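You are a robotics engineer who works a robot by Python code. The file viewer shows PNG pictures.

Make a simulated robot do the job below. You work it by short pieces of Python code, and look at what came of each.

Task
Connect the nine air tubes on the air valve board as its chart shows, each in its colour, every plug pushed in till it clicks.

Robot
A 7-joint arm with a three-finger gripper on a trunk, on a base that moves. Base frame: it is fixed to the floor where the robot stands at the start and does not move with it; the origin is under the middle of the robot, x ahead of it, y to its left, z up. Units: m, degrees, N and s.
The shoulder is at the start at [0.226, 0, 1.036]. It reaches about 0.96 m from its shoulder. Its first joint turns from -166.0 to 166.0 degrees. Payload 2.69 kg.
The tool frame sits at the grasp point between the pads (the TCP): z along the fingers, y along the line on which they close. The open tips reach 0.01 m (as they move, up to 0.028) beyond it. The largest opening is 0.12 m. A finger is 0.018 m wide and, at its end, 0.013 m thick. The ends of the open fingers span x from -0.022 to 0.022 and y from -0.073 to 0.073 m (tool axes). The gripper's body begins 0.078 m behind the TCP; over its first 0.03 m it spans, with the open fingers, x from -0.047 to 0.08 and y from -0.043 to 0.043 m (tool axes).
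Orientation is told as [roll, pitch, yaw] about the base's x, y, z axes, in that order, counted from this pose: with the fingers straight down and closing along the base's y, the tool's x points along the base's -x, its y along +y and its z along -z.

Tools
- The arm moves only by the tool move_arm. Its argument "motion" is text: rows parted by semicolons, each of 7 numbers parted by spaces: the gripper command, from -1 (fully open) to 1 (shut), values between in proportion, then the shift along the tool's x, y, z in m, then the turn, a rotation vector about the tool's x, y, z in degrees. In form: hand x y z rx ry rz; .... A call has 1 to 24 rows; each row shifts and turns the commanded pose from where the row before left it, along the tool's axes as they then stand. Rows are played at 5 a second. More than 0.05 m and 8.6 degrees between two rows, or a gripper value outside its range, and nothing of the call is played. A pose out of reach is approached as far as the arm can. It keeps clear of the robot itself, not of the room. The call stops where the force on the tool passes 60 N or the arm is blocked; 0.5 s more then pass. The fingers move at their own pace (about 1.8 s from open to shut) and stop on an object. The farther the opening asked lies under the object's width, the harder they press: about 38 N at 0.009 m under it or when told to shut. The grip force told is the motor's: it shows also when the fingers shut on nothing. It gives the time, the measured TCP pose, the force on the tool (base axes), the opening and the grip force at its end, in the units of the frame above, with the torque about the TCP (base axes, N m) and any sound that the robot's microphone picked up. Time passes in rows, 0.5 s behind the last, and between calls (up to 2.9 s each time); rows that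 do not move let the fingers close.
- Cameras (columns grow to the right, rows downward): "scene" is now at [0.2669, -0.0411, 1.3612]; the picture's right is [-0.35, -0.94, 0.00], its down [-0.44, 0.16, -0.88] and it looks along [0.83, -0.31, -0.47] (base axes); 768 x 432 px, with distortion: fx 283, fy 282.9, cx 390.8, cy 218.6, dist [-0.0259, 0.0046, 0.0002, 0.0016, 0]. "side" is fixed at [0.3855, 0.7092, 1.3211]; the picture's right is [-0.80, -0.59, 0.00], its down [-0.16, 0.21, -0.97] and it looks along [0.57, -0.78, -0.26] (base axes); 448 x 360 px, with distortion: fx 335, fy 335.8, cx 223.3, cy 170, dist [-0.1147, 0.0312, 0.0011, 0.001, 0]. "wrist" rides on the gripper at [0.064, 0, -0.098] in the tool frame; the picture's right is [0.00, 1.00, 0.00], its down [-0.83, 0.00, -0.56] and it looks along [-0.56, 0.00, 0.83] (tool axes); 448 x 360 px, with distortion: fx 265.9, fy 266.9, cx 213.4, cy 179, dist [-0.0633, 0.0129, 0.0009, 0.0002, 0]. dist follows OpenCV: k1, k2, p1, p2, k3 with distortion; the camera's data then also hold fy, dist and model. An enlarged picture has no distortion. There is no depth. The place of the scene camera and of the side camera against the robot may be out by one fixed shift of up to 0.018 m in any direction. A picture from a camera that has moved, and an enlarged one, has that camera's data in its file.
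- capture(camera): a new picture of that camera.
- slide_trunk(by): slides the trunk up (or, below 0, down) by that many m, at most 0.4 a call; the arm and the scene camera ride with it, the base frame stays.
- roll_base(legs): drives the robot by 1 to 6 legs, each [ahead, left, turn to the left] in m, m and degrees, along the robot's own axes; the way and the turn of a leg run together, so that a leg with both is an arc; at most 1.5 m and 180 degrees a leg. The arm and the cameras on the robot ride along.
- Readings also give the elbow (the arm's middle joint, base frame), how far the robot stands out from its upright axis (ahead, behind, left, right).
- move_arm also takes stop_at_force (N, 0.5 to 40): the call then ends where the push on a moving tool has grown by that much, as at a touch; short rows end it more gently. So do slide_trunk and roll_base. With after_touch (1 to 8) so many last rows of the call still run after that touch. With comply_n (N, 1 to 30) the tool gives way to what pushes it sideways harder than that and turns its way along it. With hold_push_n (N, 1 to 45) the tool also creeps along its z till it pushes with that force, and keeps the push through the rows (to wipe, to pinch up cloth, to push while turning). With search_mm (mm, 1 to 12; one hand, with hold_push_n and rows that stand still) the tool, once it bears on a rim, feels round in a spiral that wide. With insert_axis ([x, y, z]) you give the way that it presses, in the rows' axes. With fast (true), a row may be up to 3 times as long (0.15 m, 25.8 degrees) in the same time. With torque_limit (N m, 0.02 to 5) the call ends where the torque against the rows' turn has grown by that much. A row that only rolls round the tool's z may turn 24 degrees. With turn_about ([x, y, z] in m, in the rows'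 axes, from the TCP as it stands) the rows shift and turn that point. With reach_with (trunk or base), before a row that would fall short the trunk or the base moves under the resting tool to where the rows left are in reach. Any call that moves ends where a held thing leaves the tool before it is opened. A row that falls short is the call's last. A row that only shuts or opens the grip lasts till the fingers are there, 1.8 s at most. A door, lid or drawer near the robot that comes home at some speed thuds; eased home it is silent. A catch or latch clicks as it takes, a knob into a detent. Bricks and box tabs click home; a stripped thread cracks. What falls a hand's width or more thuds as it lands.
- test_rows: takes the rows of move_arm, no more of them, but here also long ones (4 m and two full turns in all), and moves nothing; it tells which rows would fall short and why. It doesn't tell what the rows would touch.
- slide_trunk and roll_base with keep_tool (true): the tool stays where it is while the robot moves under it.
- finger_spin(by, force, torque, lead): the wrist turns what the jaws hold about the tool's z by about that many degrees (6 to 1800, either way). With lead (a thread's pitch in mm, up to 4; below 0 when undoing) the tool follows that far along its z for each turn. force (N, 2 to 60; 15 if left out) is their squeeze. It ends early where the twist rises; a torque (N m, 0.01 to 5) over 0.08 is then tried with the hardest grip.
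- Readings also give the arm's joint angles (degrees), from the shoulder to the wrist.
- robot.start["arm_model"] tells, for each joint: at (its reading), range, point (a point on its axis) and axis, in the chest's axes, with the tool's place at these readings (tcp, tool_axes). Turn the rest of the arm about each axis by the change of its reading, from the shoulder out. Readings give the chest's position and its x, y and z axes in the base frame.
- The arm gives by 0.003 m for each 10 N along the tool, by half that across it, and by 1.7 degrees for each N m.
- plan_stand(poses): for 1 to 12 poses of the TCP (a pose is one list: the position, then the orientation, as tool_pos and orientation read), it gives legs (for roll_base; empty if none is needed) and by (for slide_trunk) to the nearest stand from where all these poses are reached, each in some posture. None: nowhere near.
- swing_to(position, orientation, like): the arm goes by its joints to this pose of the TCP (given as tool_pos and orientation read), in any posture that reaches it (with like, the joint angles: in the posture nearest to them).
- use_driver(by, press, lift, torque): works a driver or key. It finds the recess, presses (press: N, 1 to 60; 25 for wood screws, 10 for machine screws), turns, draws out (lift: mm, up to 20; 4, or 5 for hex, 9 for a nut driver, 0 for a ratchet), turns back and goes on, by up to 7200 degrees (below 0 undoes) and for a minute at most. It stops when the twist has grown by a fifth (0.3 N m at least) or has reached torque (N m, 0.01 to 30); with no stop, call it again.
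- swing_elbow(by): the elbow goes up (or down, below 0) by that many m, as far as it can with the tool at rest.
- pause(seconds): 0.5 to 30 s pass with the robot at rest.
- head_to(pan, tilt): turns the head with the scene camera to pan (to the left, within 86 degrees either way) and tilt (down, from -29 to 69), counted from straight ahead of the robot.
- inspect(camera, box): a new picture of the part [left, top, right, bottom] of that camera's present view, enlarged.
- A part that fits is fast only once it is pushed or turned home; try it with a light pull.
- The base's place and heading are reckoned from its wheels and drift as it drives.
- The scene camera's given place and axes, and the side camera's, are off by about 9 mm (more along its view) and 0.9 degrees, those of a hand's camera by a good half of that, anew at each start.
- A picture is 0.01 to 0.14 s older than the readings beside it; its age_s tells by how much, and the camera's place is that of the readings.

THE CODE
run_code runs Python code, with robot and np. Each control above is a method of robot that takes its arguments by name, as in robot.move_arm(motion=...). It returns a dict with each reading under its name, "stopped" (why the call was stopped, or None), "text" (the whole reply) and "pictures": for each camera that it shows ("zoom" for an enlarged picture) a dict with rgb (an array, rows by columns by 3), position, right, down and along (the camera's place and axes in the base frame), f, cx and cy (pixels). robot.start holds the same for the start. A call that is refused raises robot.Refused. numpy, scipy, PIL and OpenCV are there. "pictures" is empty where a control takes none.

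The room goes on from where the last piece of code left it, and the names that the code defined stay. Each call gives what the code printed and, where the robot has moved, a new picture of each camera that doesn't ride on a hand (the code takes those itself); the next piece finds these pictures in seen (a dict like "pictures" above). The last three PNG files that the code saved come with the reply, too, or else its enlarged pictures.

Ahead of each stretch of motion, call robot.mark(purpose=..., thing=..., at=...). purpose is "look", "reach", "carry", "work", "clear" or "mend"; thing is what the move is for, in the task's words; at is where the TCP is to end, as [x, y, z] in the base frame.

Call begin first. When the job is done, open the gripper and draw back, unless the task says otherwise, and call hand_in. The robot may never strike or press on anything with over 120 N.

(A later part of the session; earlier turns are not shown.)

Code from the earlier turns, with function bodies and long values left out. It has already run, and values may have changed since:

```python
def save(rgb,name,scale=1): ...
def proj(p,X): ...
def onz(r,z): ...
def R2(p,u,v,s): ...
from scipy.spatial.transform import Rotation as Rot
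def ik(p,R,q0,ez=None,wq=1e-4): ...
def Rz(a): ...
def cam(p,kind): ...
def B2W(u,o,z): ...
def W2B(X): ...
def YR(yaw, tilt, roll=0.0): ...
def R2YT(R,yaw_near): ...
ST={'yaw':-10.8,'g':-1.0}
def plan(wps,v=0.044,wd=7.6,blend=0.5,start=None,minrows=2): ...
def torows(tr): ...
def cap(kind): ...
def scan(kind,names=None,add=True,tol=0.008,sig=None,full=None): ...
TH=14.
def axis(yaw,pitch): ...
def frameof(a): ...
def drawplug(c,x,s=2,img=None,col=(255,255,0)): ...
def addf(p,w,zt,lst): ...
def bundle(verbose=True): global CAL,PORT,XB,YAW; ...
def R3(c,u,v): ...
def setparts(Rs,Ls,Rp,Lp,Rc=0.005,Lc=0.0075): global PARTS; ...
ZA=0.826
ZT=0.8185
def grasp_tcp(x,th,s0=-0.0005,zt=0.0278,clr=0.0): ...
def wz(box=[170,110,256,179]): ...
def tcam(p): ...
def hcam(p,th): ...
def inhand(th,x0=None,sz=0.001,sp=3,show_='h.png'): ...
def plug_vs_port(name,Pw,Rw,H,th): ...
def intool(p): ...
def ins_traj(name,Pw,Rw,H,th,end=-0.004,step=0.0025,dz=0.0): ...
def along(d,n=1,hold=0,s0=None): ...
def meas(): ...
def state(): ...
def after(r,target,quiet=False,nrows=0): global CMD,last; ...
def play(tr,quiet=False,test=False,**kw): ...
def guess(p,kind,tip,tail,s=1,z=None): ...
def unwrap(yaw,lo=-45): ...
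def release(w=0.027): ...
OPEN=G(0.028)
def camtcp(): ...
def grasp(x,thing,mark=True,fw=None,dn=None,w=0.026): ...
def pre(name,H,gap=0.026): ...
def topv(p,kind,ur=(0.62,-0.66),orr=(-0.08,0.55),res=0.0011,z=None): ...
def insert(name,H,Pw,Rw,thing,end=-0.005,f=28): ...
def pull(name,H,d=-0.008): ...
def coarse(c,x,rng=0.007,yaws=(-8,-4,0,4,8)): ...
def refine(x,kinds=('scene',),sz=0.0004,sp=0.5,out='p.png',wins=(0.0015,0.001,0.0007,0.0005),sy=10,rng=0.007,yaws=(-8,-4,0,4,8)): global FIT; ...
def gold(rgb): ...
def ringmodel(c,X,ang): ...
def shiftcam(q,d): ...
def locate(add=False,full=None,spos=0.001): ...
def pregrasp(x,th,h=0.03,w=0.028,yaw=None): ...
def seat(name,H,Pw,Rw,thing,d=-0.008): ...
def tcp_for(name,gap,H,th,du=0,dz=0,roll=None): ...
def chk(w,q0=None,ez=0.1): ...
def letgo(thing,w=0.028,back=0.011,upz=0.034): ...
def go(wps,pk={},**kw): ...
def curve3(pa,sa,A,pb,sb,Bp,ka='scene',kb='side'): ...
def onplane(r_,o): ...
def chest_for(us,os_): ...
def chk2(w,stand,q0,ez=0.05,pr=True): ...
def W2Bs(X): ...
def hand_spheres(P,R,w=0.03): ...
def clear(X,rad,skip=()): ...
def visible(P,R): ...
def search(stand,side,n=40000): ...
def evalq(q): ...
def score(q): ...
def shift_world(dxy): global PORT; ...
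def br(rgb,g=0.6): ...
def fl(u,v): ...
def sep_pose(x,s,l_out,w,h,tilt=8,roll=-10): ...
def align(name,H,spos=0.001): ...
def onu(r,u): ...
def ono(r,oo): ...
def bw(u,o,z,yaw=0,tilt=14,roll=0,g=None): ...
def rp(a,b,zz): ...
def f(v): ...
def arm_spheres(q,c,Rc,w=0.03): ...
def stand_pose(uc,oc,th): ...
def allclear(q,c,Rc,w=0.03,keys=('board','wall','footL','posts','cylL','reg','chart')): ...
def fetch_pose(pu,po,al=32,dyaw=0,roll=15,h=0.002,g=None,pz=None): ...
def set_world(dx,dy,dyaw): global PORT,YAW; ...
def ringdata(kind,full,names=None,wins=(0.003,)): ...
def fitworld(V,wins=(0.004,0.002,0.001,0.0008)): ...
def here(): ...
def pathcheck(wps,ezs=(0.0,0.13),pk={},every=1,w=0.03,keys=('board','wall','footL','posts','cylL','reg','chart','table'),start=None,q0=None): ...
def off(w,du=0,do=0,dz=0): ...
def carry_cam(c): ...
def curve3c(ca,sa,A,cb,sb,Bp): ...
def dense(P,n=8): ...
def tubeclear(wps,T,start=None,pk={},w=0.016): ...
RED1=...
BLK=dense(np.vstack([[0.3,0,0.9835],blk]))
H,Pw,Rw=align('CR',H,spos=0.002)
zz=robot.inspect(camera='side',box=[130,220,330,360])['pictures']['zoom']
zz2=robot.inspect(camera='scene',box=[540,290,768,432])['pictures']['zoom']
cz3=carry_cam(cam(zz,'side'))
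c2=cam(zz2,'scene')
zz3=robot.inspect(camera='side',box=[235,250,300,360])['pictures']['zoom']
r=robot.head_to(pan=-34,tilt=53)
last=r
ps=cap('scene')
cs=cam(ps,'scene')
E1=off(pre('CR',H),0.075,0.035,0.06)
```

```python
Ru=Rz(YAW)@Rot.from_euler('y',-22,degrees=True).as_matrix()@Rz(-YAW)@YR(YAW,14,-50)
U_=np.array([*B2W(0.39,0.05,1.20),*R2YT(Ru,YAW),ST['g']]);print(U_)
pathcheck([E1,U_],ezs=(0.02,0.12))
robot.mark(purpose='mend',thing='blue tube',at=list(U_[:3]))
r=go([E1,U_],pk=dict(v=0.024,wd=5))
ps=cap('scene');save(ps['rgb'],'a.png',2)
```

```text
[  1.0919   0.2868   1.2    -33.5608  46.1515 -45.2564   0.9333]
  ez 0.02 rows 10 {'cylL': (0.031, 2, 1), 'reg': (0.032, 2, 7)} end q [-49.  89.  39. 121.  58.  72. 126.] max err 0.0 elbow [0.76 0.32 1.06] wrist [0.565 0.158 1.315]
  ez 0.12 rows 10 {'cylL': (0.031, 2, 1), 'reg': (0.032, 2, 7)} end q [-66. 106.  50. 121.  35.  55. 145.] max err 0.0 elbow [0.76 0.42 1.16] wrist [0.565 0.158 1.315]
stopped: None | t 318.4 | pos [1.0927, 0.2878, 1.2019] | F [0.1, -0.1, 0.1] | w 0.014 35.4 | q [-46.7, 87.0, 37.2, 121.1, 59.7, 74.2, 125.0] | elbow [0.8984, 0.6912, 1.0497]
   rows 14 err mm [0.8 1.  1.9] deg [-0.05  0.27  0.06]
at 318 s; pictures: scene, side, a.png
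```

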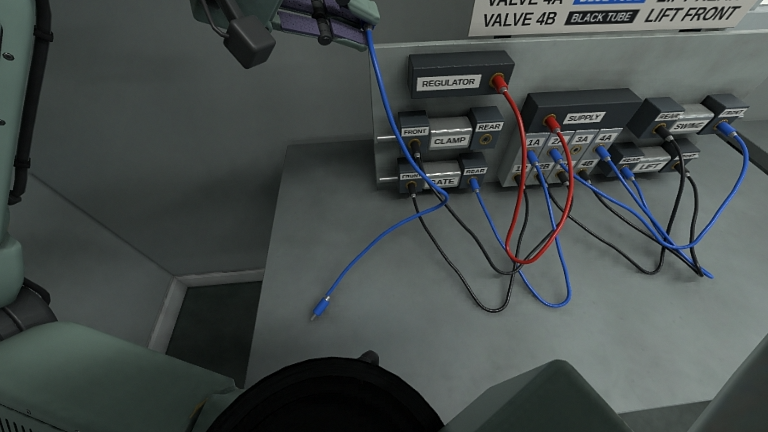

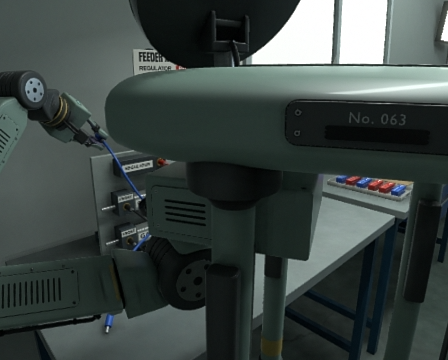

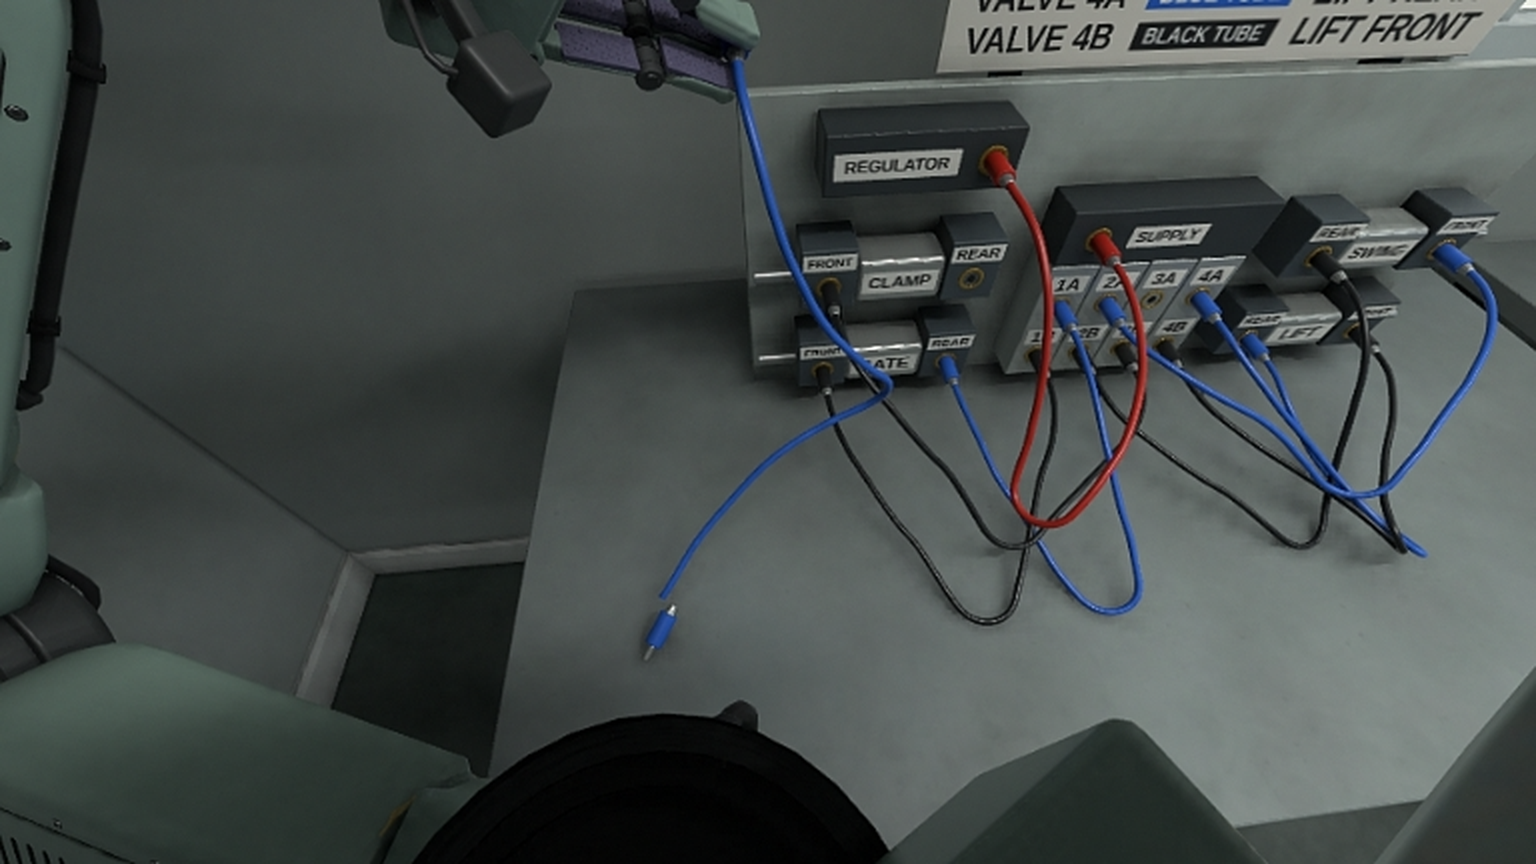

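```python
ps=cap('scene');cs=cam(ps,'scene')
zz2=robot.inspect(camera='scene',box=[250,230,430,360])['pictures']['zoom'];save(zz2['rgb'],'b.png',1.6)
print(zz2.get('age_s'))
```

```text
0.021
at 321 s; pictures: b.png
```

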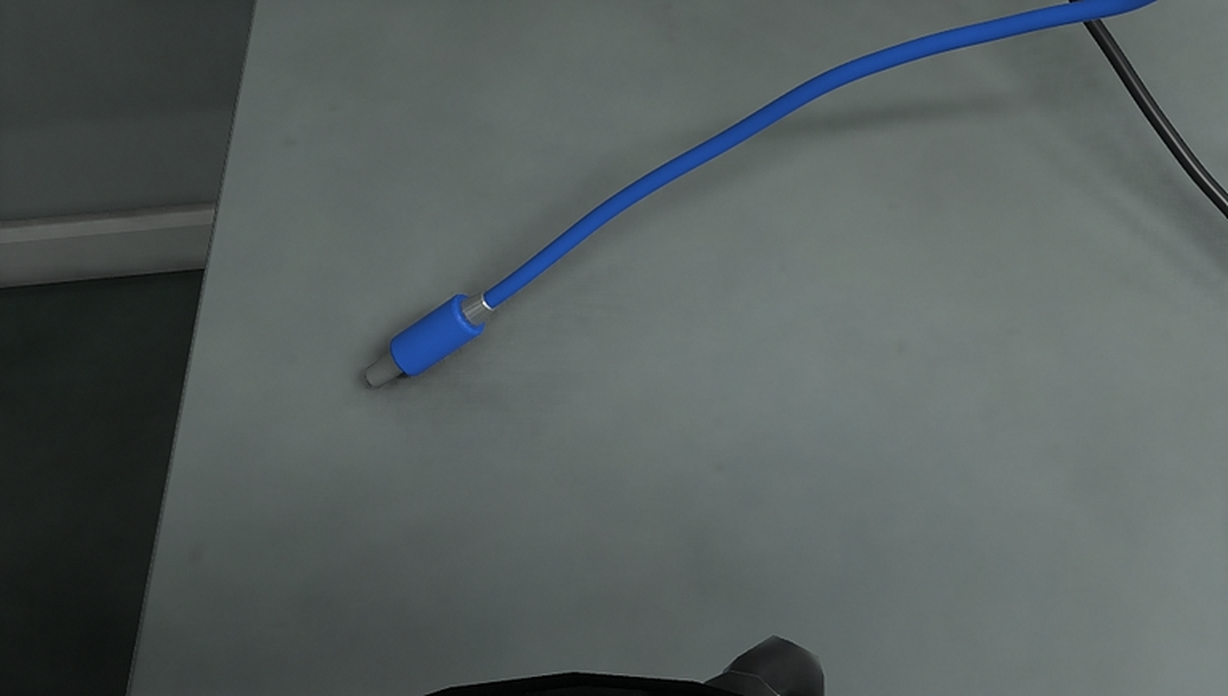

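```python
print(W2B(onz(R2(cam(zz2,'scene'),372,378,1.6),ZA)))
wp=pre('CR',H);E1=off(wp,0.06,0.025,0.055)
print(tubeclear([E1,wp],RED1),tubeclear([E1,wp],BLK))
robot.mark(purpose='carry',thing='blue tube plug to CLAMP REAR',at=list(wp[:3]))
r=go([E1,wp],pk=dict(v=0.018,wd=4))
H,Pw,Rw=align('CR',H,spos=0.002)
ps=cap('scene');save(ps['rgb'],'a.png',2)
```

```text
[0.5362 0.2044 0.826 ]
(0.019, 9, 9, 10, array([0.16 , 0.089, 1.052])) (0.026, 8, 9, 15, array([0.294, 0.089, 0.986]))
stopped: None | t 324.8 | pos [1.0518, 0.0894, 1.0008] | F [-0.1, 0.5, 0.1] | w 0.014 36.1 | q [-30.2, 91.0, 70.2, 135.4, 82.9, 52.0, 91.6] | elbow [0.9883, 0.6242, 1.0569]
   rows 18 err mm [-1.5 -0.8  0.9] deg [-0.28  0.1  -0.16]
  in hand [ 0.0296 -0.0002 -0.0257 -0.2985  0.3463] {'inl': 0.9, 'found': [np.float64(0.67)], 'med': 0.075}
  rings {'GR': 44, 'CR': 43, 'SUP': 44, '1A': 44, '2A': 43, '3A': 60, '4A': 43, '1B': 44, '2B': 30, '3B': 34} cam corr mm [-3.1 -1.4 -0.9] deg [ 0.01 -0.19  0.03] med res mm 0.073 | true-read mm [-1.9  0.3 -1.1]
  CR: front (u,o,z) mm [-1.1 29.1 -0. ] tip [-1.  15.1  0.1] yaw,pitch off [0.3 0.4]
at 325 s; pictures: scene, side, h.png, a.png
```

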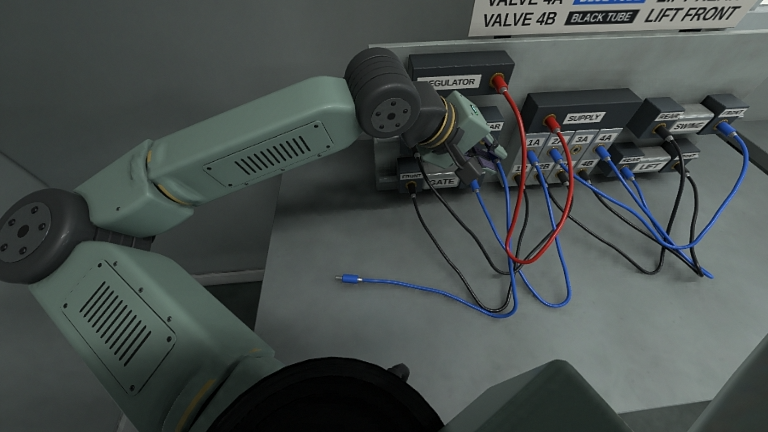

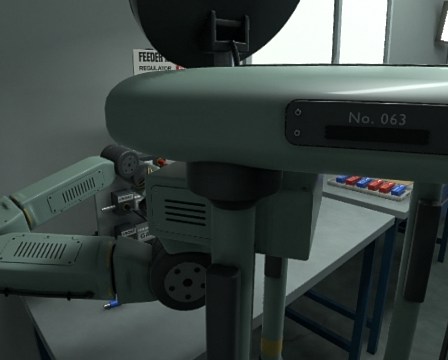

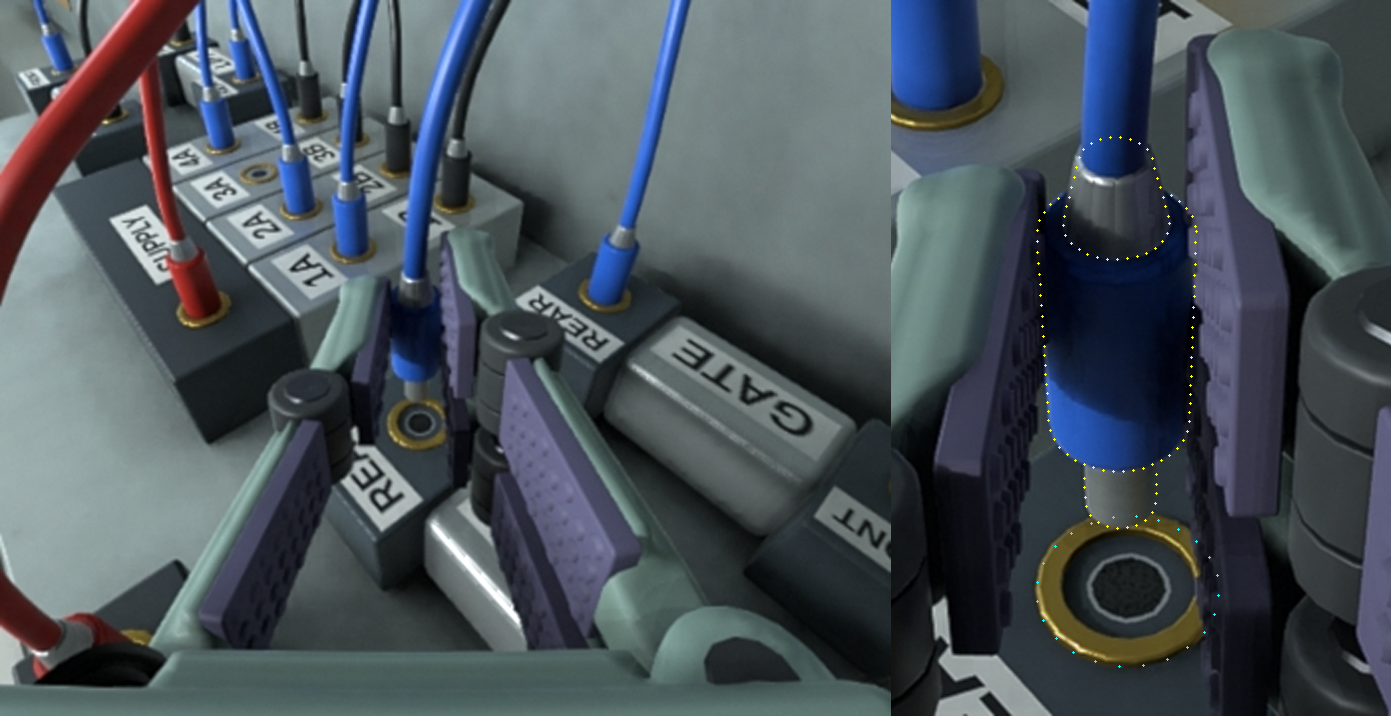

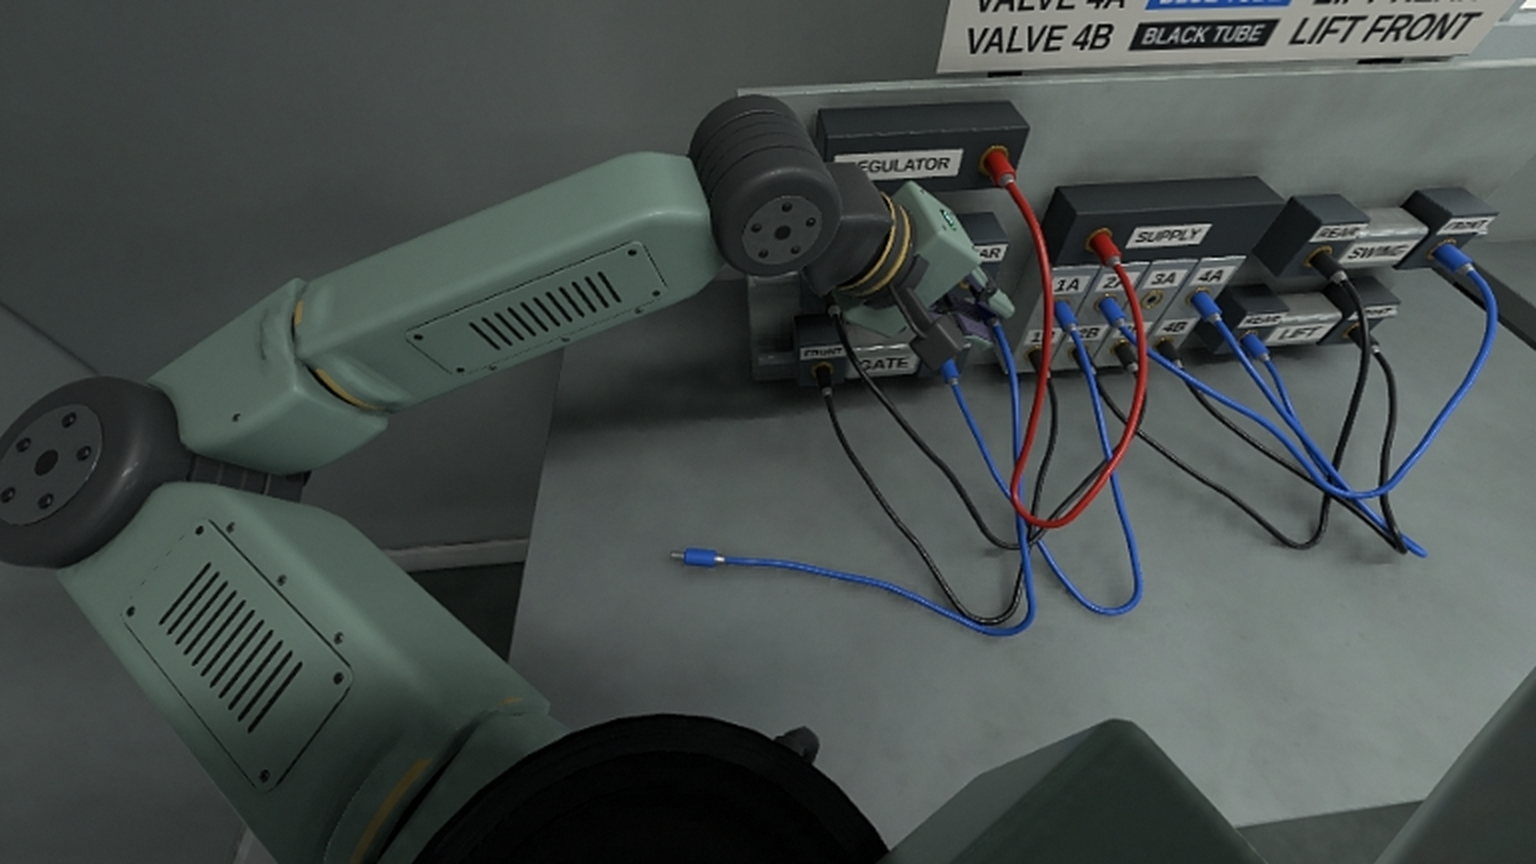

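```python
ok=seat('CR',H,Pw,Rw,'blue tube plug into CLAMP REAR',d=-0.009);print(ok)
ps=cap('scene');save(ps['rgb'],'a.png',2)
```

```text
stopped: None | t 327.4 | pos [1.0828, 0.0864, 1.0018] | F [-13.5, 4.8, 2.8] | w 0.014 35.7 | q [-28.0, 90.4, 71.1, 129.4, 80.2, 53.5, 97.2] | elbow [1.001, 0.6092, 1.0554]
   > heard: snap
   rows 10 err mm [-1.   1.3  1.9] deg [-0.29 -0.73  0.22]
stopped: None | t 328.2 | pos [1.0827, 0.0863, 1.001] | F [6.1, -3.4, 2.3] | w 0.014 36.5 | q [-28.5, 90.6, 71.1, 130.5, 81.7, 52.8, 95.6] | elbow [0.9949, 0.6128, 1.055]
   > mean force: [5.53, -3.42, 2.01]
   rows 4 err mm [ 7.7 -0.2  1.1] deg [-0.5   0.55  0.17]
  rings {'GR': 44, 'CR': 18, 'REG': 21, 'SUP': 44, '1A': 44, '2A': 43, '3A': 60, '4A': 43, '1B': 27, '2B': 44, '3B': 30, '4B': 43, 'SR': 43} cam corr mm [-2.3 -1.2 -0.4] deg [-0.01 -0.12 -0.  ] med res mm 0.062 | true-read mm [-4.  -0.3 -1.4]
  CR: front (u,o,z) mm [ 0.2  0.2 -0.2] tip [  0.3 -13.8  -0.1] yaw,pitch off [0.4 0.4]
True
at 328 s; pictures: scene, side, h.png, a.png
```

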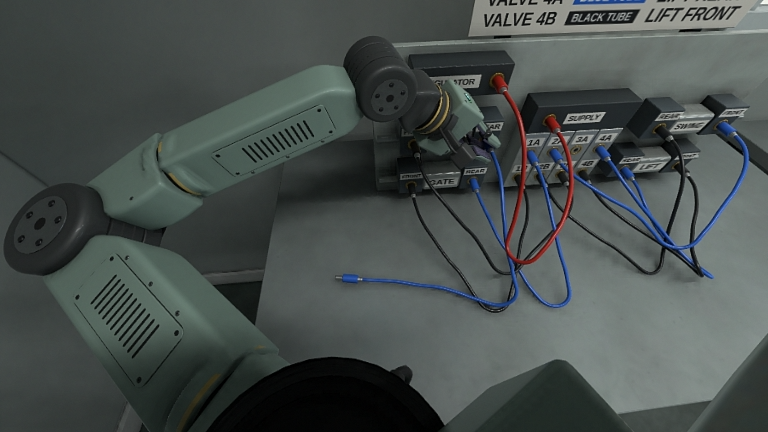

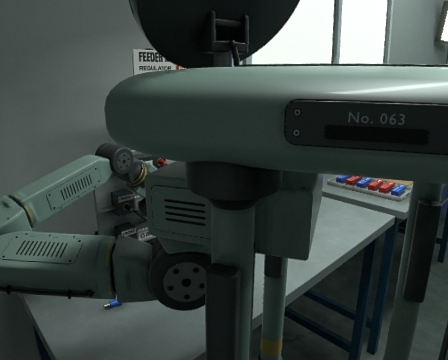

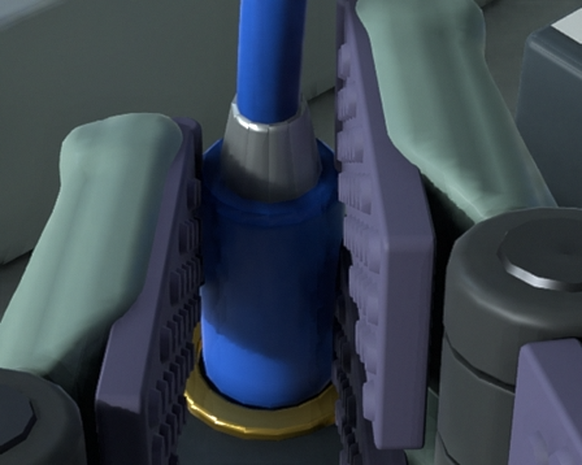

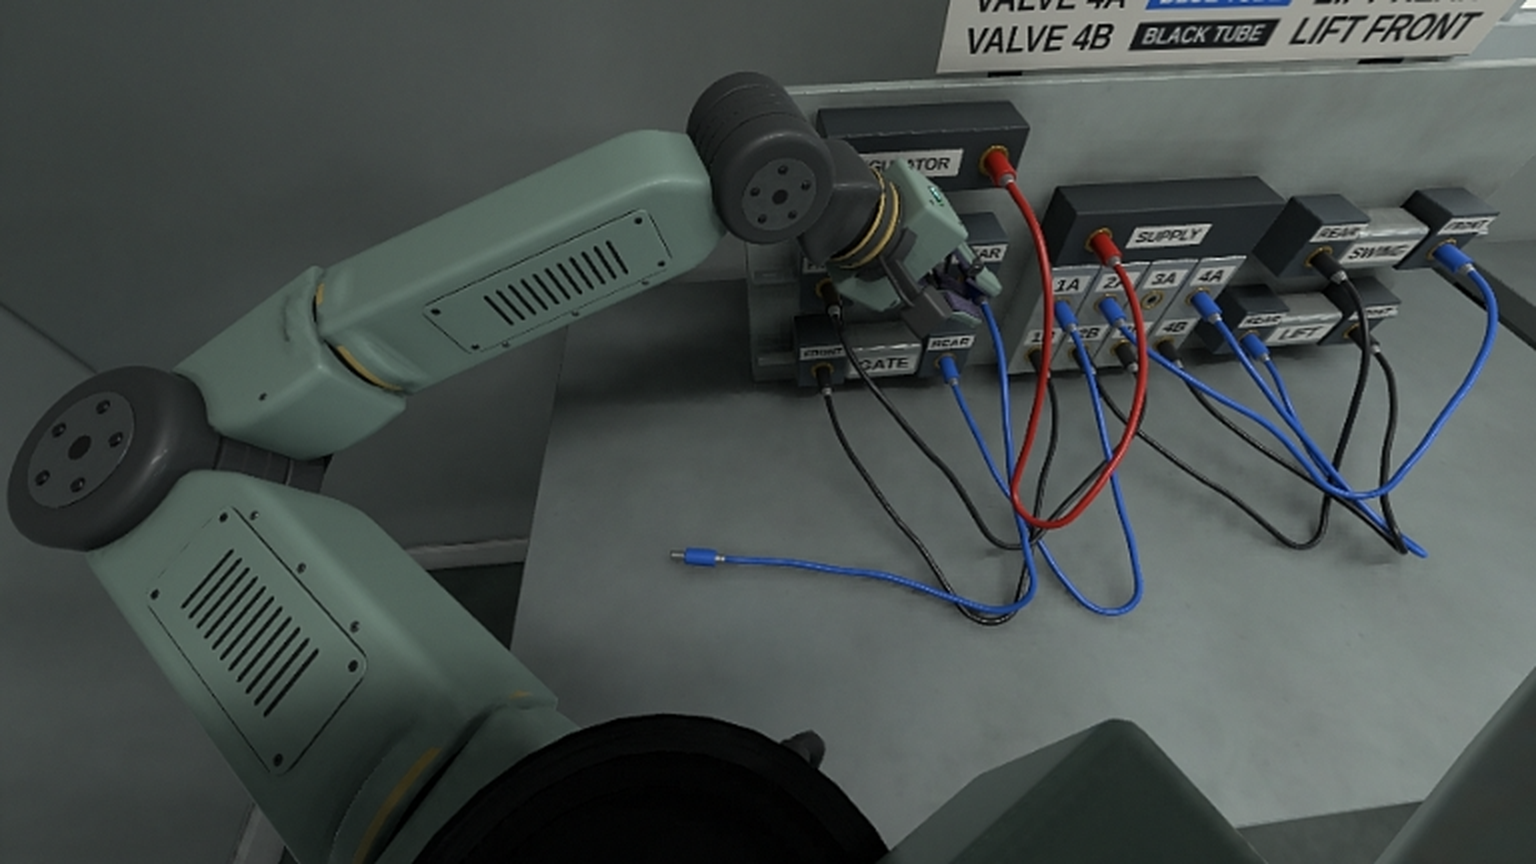

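```python
x0=guess(ps,'scene',(672,555),(724,559),2)
x=refine(x0,('scene',),sz=0.001,sp=2);print(x,W2B(x[:3]),x[3]-YAW)
x[4]=0;x[2]=ZA
w=pregrasp(x,TH);Hn=np.array([0.0295,0,-0.026,0,0])
s0=state();a=s0.copy();a[6]=OPEN
up=a.copy();up[:3]+=Rz(YAW)@Rot.from_euler('x',-50,degrees=True).as_matrix()@[-0.011,0,0.036]
m1=bw(0.30,0.10,1.085,15,14,-38,OPEN);m2=bw(0.42,0.14,1.02,65,14,-10,OPEN)
def tst(wps,start=None,v=0.12,wd=20):
    tr=plan(wps,v=v,wd=wd);rows=torows(tr);print('  test',len(rows),robot.test_rows(motion='; '.join(rows[:24]))['text'][:330])
tst([up,m1,m2,w]);pathcheck([up,m1,m2,w],ezs=(0.03,0.12));print(tubeclear([up,m1,m2,w],BLK,w=0.028),tubeclear([up,m1,m2,w],RED1,w=0.028))
ROLL=0;wp=pre('3A',Hn)
lift=np.array(w);lift[2]+=0.05
for path in ([bw(0.33,0.17,1.09,45,14,-15),bw(0.14,0.17,1.13,10,14,-25),bw(-0.02,0.13,1.08,0,14,-10)],
             [bw(0.33,0.22,1.04,45,5,-10),bw(0.12,0.27,1.06,10,0,-10),bw(-0.03,0.16,1.04,0,10,0)]):
    tst([m1,w,lift]+path+[wp]);q=pathcheck([lift]+path+[wp],ezs=(0.12,0.18),start=w)
```

```text
plug [ 0.9851  0.3655  0.8261 69.61    0.5387] board(u,o) [0.45   0.1683] {'inl': 0.94, 'found': [np.float64(0.99)], 'med': 0.007, 'ok': True} moved mm [-0.   0.1  0.1]
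[ 0.9851  0.3655  0.8261 69.61    0.5387] [0.45   0.1683 0.8261] 79.11304114750565
  test 7 would fall short: row 7 (row 7: joint 4 at its end (1 is at the shoulder); short by 0.032 m and 4.0 degrees; the last pose is in reach with the trunk moved by -0.05 m; with reach_with the robot looks for a place from which the rows are in reach)
  ez 0.03 rows 16 {'cylL': (0.008, 0, 1), 'reg': (0.01, 20, 1), 'table': (0.033, 4, 16)} end q [-35.  93.  74. 147.  78. 109.  15.] max err 0.007 elbow [0.72 0.23 1.07] wrist [0.364 0.174 1.112]
  ez 0.12 rows 16 {'cylL': (0.008, 0, 1), 'reg': (0.01, 20, 1), 'table': (0.033, 4, 16)} end q [-39. 108.  78. 147.  74.  94.  19.] max err 0.007 elbow [0.71 0.26 1.16] wrist [0.364 0.174 1.112]
(0.027, 1, 16, 15, array([0.295, 0.073, 0.985])) (0.022, 0, 16, 14, array([0.172, 0.064, 1.081]))
  test 13 would fall short: row 4, 5, 6 (row 4: joint 4 at its end (1 is at the shoulder); short by 0.033 m and 10.0 degrees; another posture of the arm reaches the last pose; with reach_with the robot looks for a place from which the rows are in reach)
  ez 0.12 rows 19 {'reg': (0.027, 50, 15)} end q [ 35. 109.  86.  88.  85.  96.  84.] max err 0.0032 elbow [0.34 0.1  1.16] wrist [-0.024  0.112  1.198]
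  ez 0.18 rows 19 {} end q [ 36. 121.  98.  88.  73.  85.  86.] max err 0.0032 elbow [0.34 0.13 1.22] wrist [-0.024  0.112  1.198]
  test 13 would fall short: row 4, 5, 6 (row 4: joint 4 at its end (1 is at the shoulder); short by 0.033 m and 10.0 degrees; another posture of the arm reaches the last pose; with reach_with the robot looks for a place from which the rows are in reach)
  ez 0.12 rows 19 {'reg': (0.027, 50, 14)} end q [ 35. 109.  86.  88.  85.  96.  84.] max err 0.0032 elbow [0.34 0.1  1.16] wrist [-0.024  0.112  1.198]
  ez 0.18 rows 19 {} end q [ 36. 121.  98.  88.  73.  85.  86.] max err 0.0032 elbow [0.34 0.13 1.22] wrist [-0.024  0.112  1.198]
at 328 s; pictures: scene, side, p.png
```

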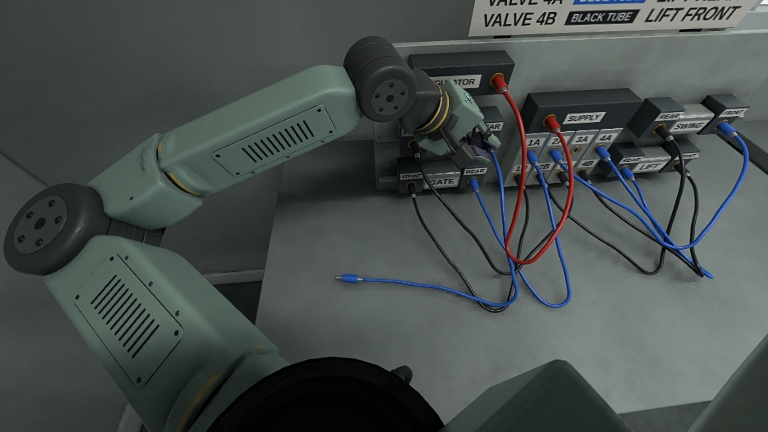

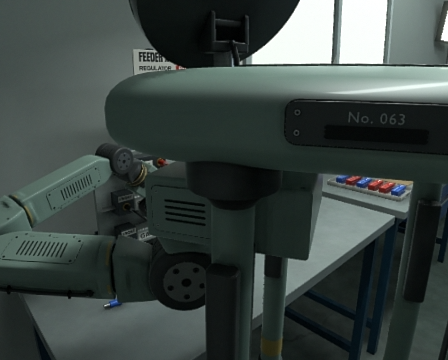

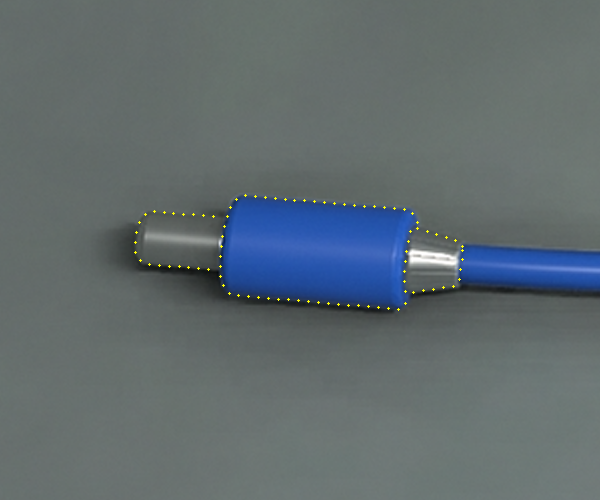

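```python
m1=bw(0.29,0.085,1.085,12,14,-42,OPEN);m2=bw(0.43,0.135,1.01,72,12,-8,OPEN)
tst([up,m1,m2]);print(tubeclear([up,m1,m2],BLK,w=0.028),tubeclear([up,m1,m2],RED1,w=0.028))
bx,by,bh=last['robot x, y, heading']
TG=(0.10,0.78,6.)
tg=B2W(TG[0],TG[1],0.);dth=YAW+TG[2]-bh
D=Rz(bh).T@(tg-np.array([bx,by,0]));t=np.radians(dth)
leg=Rz(-dth/2)@D*(t/2)/np.sin(t/2);leg=[round(float(leg[0]),4),round(float(leg[1]),4),round(float(dth),2)];print('leg',leg)
q=np.array([-35,108,70,135,74,94,25.])
for f_ in np.linspace(0,1,5):
    th=dth*f_;tt=np.radians(th)
    d=Rz(th/2)@np.array([leg[0],leg[1],0])*f_*(np.sin(tt/2)/(tt/2) if abs(tt)>0 else 1)
    b=np.array([bx,by,0])+Rz(bh)@d;Rc=Rz(bh+th);c=b+Rc@[0.126,0,1.0371]
    q,ep,er,pts=ik(Rc.T@(m2[:3]-c),Rc.T@YR(*m2[3:6]),q,ez=0.12)
    print(round(f_,2),'base',np.round(W2B(b)[:2],3),'poleR',np.round(W2B(b+Rc@[0.104,-0.141,0])[:2],3),np.round(q),round(ep,4),'elbow',np.round(W2B(Rc@pts[3]+c),2),clear(*arm_spheres(q,c,Rc)))
s0=state();a=s0.copy();a[6]=OPEN;a[:3]+=Rz(YAW)@[0.0015,0,0]
robot.mark(purpose='clear',thing='blue tube plug in CLAMP REAR',at=list(up[:3]))
r=letgo('blue tube plug in CLAMP REAR')
robot.mark(purpose='reach',thing='blue tube second plug',at=list(w[:3]))
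r=go([m1,m2],pk=dict(v=0.04,wd=7.6))
r=robot.roll_base(legs=[leg],keep_tool=True);print(r['text'])
last=r;CMD=meas();print(CMD,W2B(CMD[:3]))
```

```text
test 7 every row is in reach
(0.027, 1, 14, 15, array([0.295, 0.073, 0.985])) (0.022, 0, 14, 14, array([0.172, 0.064, 1.081]))
leg [-0.2033, -0.1611, -21.4]
0.0 base [0.312 0.632] poleR [0.234 0.475] [-43. 106.  54. 138.  66. 105.  34.] 0.0 elbow [0.73 0.29 1.16] (0.10729702839445285, 'cylL', 10)
0.25 base [0.254 0.662] poleR [0.162 0.512] [-63. 106.  57. 135.  70. 101.  52.] 0.0 elbow [0.67 0.39 1.16] (0.10729718725981777, 'cylL', 10)
0.5 base [0.199 0.696] poleR [0.094 0.556] [-76. 107.  62. 127.  74.  98.  68.] 0.0 elbow [0.6  0.46 1.16] (0.1072973348134189, 'cylL', 10)
0.75 base [0.148 0.736] poleR [0.03  0.606] [-82. 107.  68. 117.  78.  95.  80.] 0.0 elbow [0.53 0.5  1.16] (0.1072974975849604, 'cylL', 10)
1.0 base [0.1  0.78] poleR [-0.029  0.662] [-85. 108.  74. 103.  80.  93.  92.] 0.0 elbow [0.46 0.53 1.16] (0.1072976313319801, 'cylL', 10)
stopped: None | t 329.3 | pos [1.0712, 0.1128, 1.0217] | F [0.7, 0.6, 0.0] | w 0.028 0.2 | q [-32.3, 90.5, 66.7, 131.8, 76.3, 55.8, 97.8] | elbow [0.9773, 0.6315, 1.0575]
   rows 3 err mm [ 1.3 -1.  -0.1] deg [ 0.12 -0.24  0.18]
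stopped: None | t 332.5 | pos [1.0154, 0.34, 1.0102] | F [-0.3, -0.1, -0.7] | w 0.028 0.0 | q [-49.4, 114.0, 55.8, 138.2, 63.0, 96.8, 38.3] | elbow [0.873, 0.6599, 1.2012]
   rows 14 err mm [ 0.7 -0.3  0.2] deg [-0.13  0.12 -0.12]
t: 338.4
tool_pos: [1.0202, 0.3372, 1.0096]
orientation: [-8.1, -11.8, 63.4]
contact_force: [0.5, 0.2, 0.3]
ft_torque: [0.0, 0.0, 0.02]
width: 0.028
gripper_force: 0.0
joint angles: [-80.5, 97.2, 65.2, 102.6, 89.4, 104.5, 90.9]
elbow: [0.6677, 0.446, 1.0967]
trunk travel left (down, up): [-0.612, 0.001]
robot x, y, heading: [0.3264, 0.122, -4.2]
stands out: [0.71, 0.306, 0.409, 0.306]
chest position: [0.4519, 0.116, 1.0354]
chest axes: [[0.9973, -0.0735, -0.0001], [0.0735, 0.9973, -0.0001], [0.0001, 0.0001, 1.0]]
head pan, tilt: [-34.1, 53.1]
[ 1.0202  0.3372  1.0096 61.7329 11.9155 -7.9277  0.5333] [0.4278 0.129  1.0096]
at 338 s; pictures: scene, side
```

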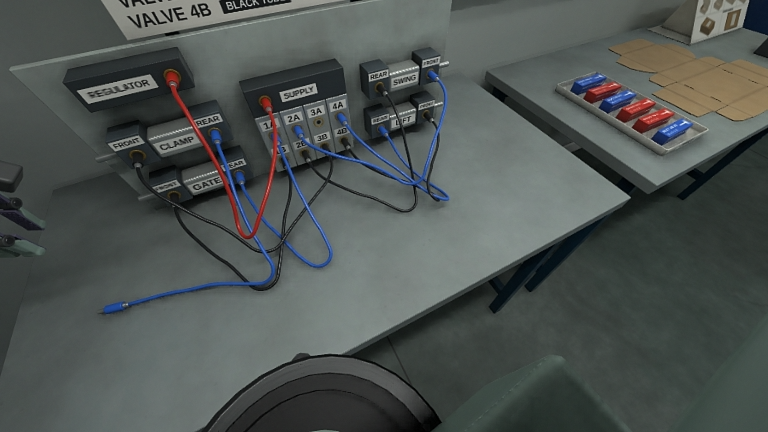

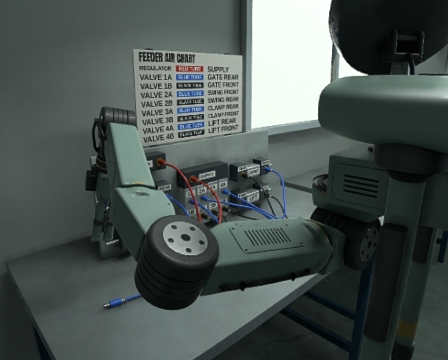

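```python
full,got=scan('scene',names=['3A'],add=False,tol=0.015)
if got:
    e_=got['3A'][3][0]/1000;l_=Rz(YAW)@[0,1,0];set_world(-l_[0]*e_,-l_[1]*e_,0)
V=ringdata('scene',full);e=fitworld(V);set_world(e[0],e[1],np.degrees(e[2]))
V=ringdata('scene',full);e=fitworld(V,wins=(0.001,0.0008));set_world(e[0],e[1],np.degrees(e[2]))
x0=guess(full,'scene',(100,311.5),(130,305),1);print(W2B(x0[:3]),x0[3]-YAW)
x=refine(x0,('scene',),sz=0.001,sp=1);print(x,W2B(x[:3]),x[3]-YAW)
x[4]=0;x[2]=ZA;w=pregrasp(x,TH)
assert np.linalg.norm(W2B(x[:3])[:2]-[0.45,0.168])<0.015
hi=np.array(w);hi[2]+=0.03
robot.mark(purpose='reach',thing='blue tube second plug',at=list(w[:3]))
r=go([hi,w],pk=dict(v=0.035,wd=6))
x=refine(x,('wrist',),sz=0.001,sp=3);print(x,W2B(x[:3]),x[3]-YAW)
pw=cap('wrist');save(np.clip(pw['rgb']*1.1,0,255),'c.png',2)
```

```text
scene {'3A': (np.float64(-1.4), np.float64(-0.8))} size [0.995]
{'GF': 44, 'GR': 43, 'CF': 45, 'CR': 43, 'REG': 44, 'SUP': 44, '1A': 36, '2A': 43, '3A': 60, '4A': 43, '1B': 36, '2B': 44, '3B': 38, '4B': 43, 'LR': 43, 'LF': 44, 'SR': 43, 'SF': 43} dx,dy mm [ 0.6 -0.4] dyaw -0.09 dz 1.1 med res mm {'GF': 0.12, 'GR': 0.15, 'CF': 0.15, 'CR': 0.19, 'REG': 0.2, 'SUP': 0.18, '1A': 0.1, '2A': 0.12, '3A': 0.14, '4A': 0.16, '1B': 0.1, '2B': 0.09, '3B': 0.03, '4B': 0.06, 'LR': 0.08, 'LF': 0.12, 'SR': 0.11, 'SF': 0.08}
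{'GF': 44, 'GR': 43, 'CF': 44, 'CR': 43, 'REG': 44, 'SUP': 44, '1A': 36, '2A': 43, '3A': 60, '4A': 42, '1B': 36, '2B': 43, '3B': 37, '4B': 43, 'LR': 43, 'LF': 44, 'SR': 43, 'SF': 43} dx,dy mm [ 0. -0.] dyaw 0.0 dz 1.1 med res mm {'GF': 0.11, 'GR': 0.1, 'CF': 0.16, 'CR': 0.17, 'REG': 0.22, 'SUP': 0.17, '1A': 0.1, '2A': 0.09, '3A': 0.18, '4A': 0.12, '1B': 0.13, '2B': 0.08, '3B': 0.07, '4B': 0.12, 'LR': 0.08, 'LF': 0.12, 'SR': 0.12, 'SF': 0.11}
[0.4456 0.1696 0.826 ] 76.63664962815764
  plug [ 0.9866  0.365   0.826  69.4713  0.3254] board(u,o) [0.4484 0.1681] {'inl': 0.98, 'found': [np.float64(0.97)], 'med': 0.012, 'ok': True} moved mm [2.  2.5 0. ]
[ 0.9866  0.365   0.826  69.4713  0.3254] [0.4484 0.1681 0.826 ] 79.06836653869073
stopped: None | t 340.6 | pos [0.9757, 0.3364, 0.8844] | F [0.3, 0.4, 0.0] | w 0.028 0.1 | q [-85.8, 98.6, 83.5, 115.0, 93.5, 95.3, 77.2] | elbow [0.6346, 0.4548, 1.0942]
   rows 6 err mm [-0.8 -1.7  2.4] deg [ 0.3  0.3 -0.1]
  plug [ 0.9849  0.3616  0.8264 69.5923 -0.7917] board(u,o) [0.4448 0.1692] {'inl': 1.0, 'found': [np.float64(0.95)], 'med': 0.033, 'ok': True} moved mm [-1.7 -3.4  0.4]
[ 0.9849  0.3616  0.8264 69.5923 -0.7917] [0.4448 0.1692 0.8264] 79.18934403596712
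at 341 s; pictures: scene, side, p.png, c.png
```

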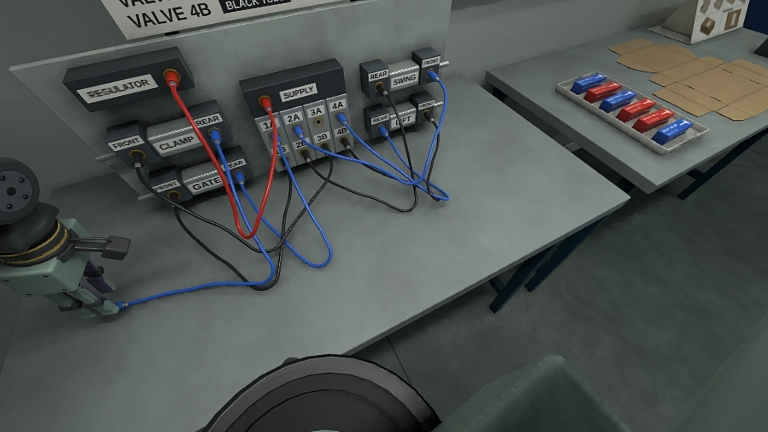

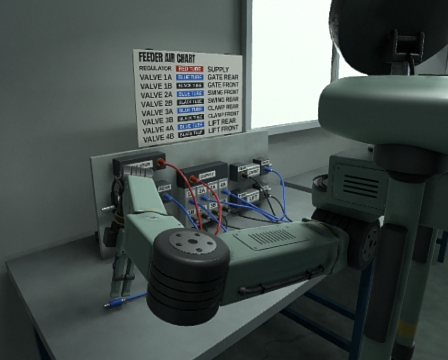

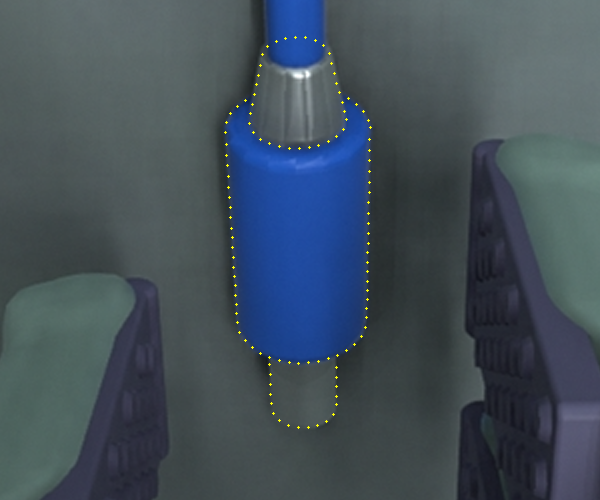

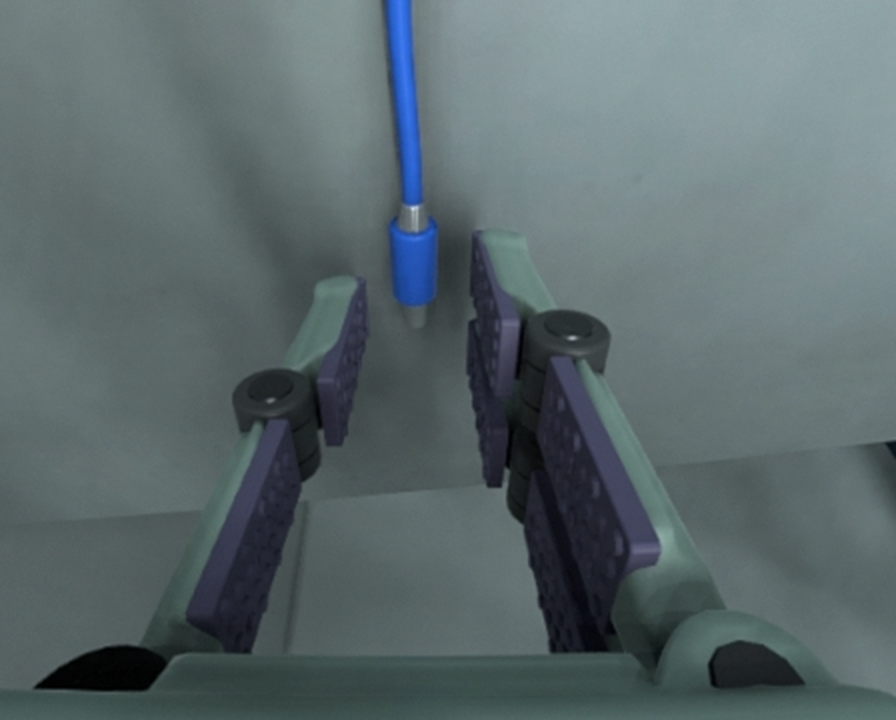

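```python
x[4]=0
H=grasp(x,'blue tube second plug',fw=0.030)
assert 0.0125<last['width']<0.016
cL=cam(ps,'scene');cR=cam(full,'scene')
print('SUP arm');red2=curve3c(cL,2,[(1118,262),(1135,295),(1145,350),(1142,410),(1120,460),(1090,502),(1050,524),(1020,508)],cR,1,[(269,113),(273,125),(276,145),(275,165),(270,190),(262,215),(254,233),(247,238),(241,232),(237,215)])
print('REG arm');red1=curve3c(cL,2,[(1012,188),(1035,225),(1047,280),(1046,340),(1038,400),(1024,450),(1014,490)],cR,1,[(175,90),(181,103),(195,128),(212,155),(226,183),(234,205),(240,230)])
print('2A');t2a=curve3c(cL,2,[(1125,325),(1150,350),(1190,380),(1240,410),(1290,445),(1330,482)],cR,1,[(302,138),(310,146),(330,154),(360,163),(385,176),(405,183),(418,182)])
RED=np.vstack([dense(np.vstack([[0.182,0,1.0926],red1])),dense(np.vstack([[0.065,0,1.0164],red2]))]);T2A=dense(np.vstack([[0.024,0,0.9433],t2a]))
ROLL=0;wp=pre('3A',H);lift=state();lift[2]+=0.07
P1=bw(0.33,0.24,1.03,50,14,0);P2=bw(0.12,0.31,1.06,12,14,0);P3=bw(-0.035,0.20,1.05,0,14,0);P4=off(wp,-0.006,0.015,0.045)
path=[lift,P1,P2,P3,P4,wp]
print(tubeclear(path,RED),tubeclear(path,T2A));tst(path);q=pathcheck(path,ezs=(0.06,0.14))
```

```text
cam-implied minus cmd mm [-2.5 -0.4  0.4]
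stopped: None | t 342.6 | pos [0.9768, 0.3342, 0.8536] | F [0.7, -0.2, 0.9] | w 0.014 33.3 | q [-85.6, 96.6, 86.8, 115.7, 96.2, 93.2, 76.7] | elbow [0.6389, 0.4594, 1.0786]
   > mean force: [0.05, -0.34, -0.32]
   rows 6 err mm [2.4 0.7 1.2] deg [-0.49 -0.1   0.  ]
  in hand [ 0.0293 -0.0002 -0.026  -0.2959 -0.4437] {'inl': 0.93, 'found': [np.float64(0.66)], 'med': 0.055}
SUP arm
   [0.066 0.036 1.017] 0.0026
   [0.068 0.073 1.017] 0.0002
   [0.078 0.121 1.004] 0.0001
   [0.097 0.168 0.991] 0.0
   [0.12  0.198 0.974] 0.0
   [0.164 0.235 0.986] 0.0
   [0.167 0.224 0.936] 0.0
   [0.179 0.203 0.925] 0.0
REG arm
   [0.181 0.037 1.091] 0.0012
   [0.177 0.075 1.086] 0.0002
   [0.172 0.106 1.064] 0.0001
   [0.168 0.128 1.028] 0.0002
   [0.168 0.15  0.99 ] 0.0001
   [0.173 0.17  0.954] 0.0001
   [0.18  0.189 0.929] 0.0002
2A
   [0.023 0.035 0.945] 0.0014
   [0.018 0.071 0.949] 0.0
   [-0.011  0.1    0.937] 0.0001
   [-0.046  0.13   0.928] 0.0001
   [-0.074  0.166  0.922] 0.0001
   [-0.117  0.19   0.893] 0.0
(0.039, 20, 20, 13, array([0.067, 0.054, 1.017])) (0.009, 20, 20, 6, array([0.008, 0.082, 0.945]))
  test 9 every row is in reach
  ez 0.06 rows 20 {'table': (0.022, 6, 1)} end q [-29.  98.  72. 105.  91. 101. 109.] max err 0.0 elbow [0.3  0.24 1.09] wrist [-0.024  0.112  1.198]
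  ez 0.14 rows 20 {'table': (0.022, 4, 1)} end q [-33. 112.  82. 105.  80.  86. 110.] max err 0.0 elbow [0.3  0.27 1.17] wrist [-0.024  0.112  1.198]
at 343 s; pictures: scene, side, h.png
```

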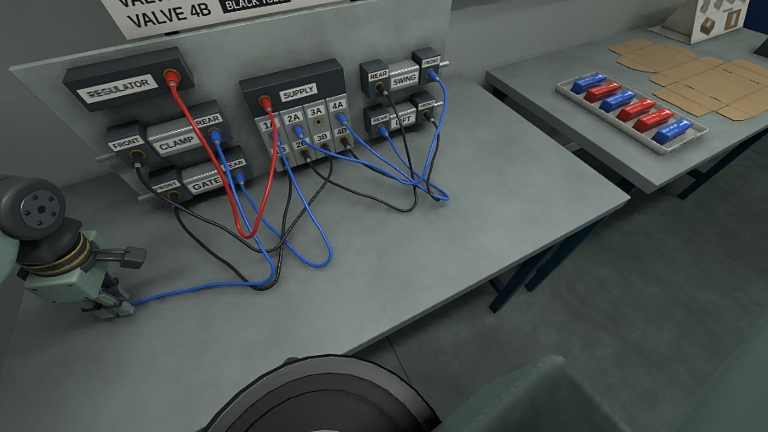

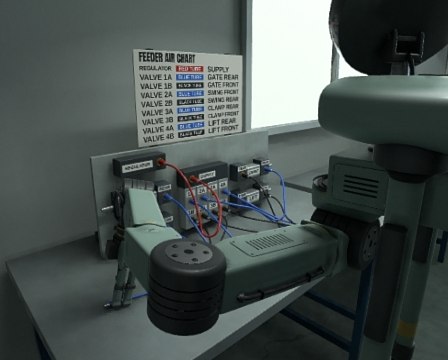

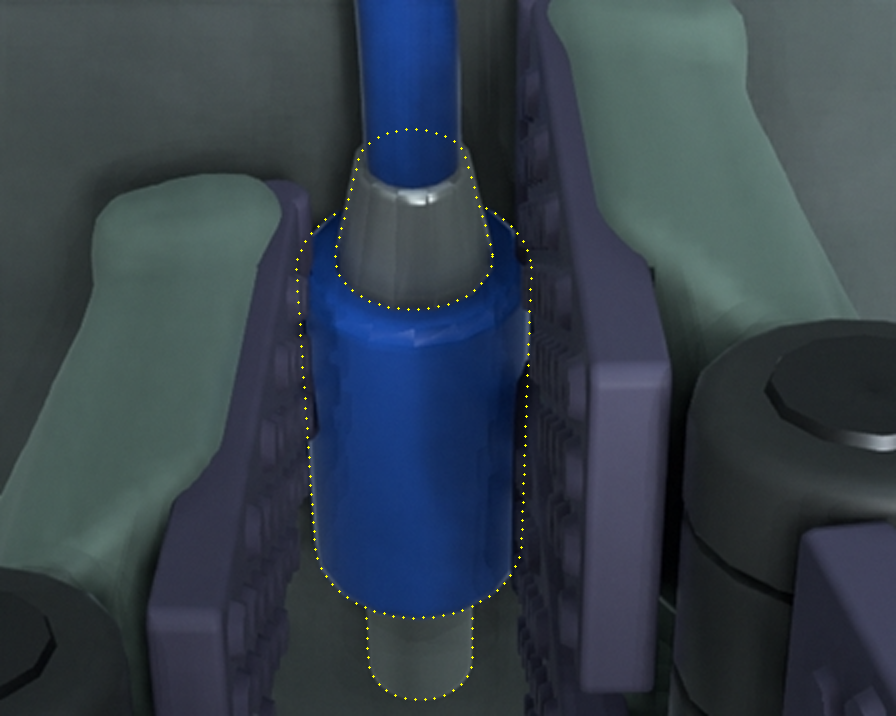

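```python
robot.mark(purpose='carry',thing='blue tube plug to valve 3A',at=list(wp[:3]))
r=go(path,pk=dict(v=0.04,wd=7))
H,Pw,Rw=align('3A',H,spos=0.002)
ps=cap('scene');save(ps['rgb'],'a.png',2)
```

```text
stopped: None | t 347.5 | pos [1.019, -0.1199, 0.9689] | F [0.1, -0.8, 0.4] | w 0.014 34.2 | q [-31.3, 106.7, 78.4, 104.7, 83.9, 92.0, 110.1] | elbow [0.8742, 0.2333, 1.1444]
   rows 22 err mm [-0.1 -0.4 -0.4] deg [-0.3 -0.1  0. ]
  in hand [ 0.0294 -0.0001 -0.0261 -0.0365 -0.3662] {'inl': 0.93, 'found': [np.float64(0.68)], 'med': 0.053}
  rings {'GR': 44, 'SUP': 8, '1A': 44, '3A': 47, '4A': 17, '1B': 44, '2B': 27, '3B': 9, '4B': 44, 'LR': 44} cam corr mm [-0.9  1.  -0.6] deg [-0.01 -0.05 -0.01] med res mm 0.071 | true-read mm [0.2 1.6 0.3]
  3A: front (u,o,z) mm [ 1.3 26.1 -0.3] tip [ 1.3 12.1 -0.4] yaw,pitch off [ 0.2 -0.5]
at 347 s; pictures: scene, side, h.png, a.png
```

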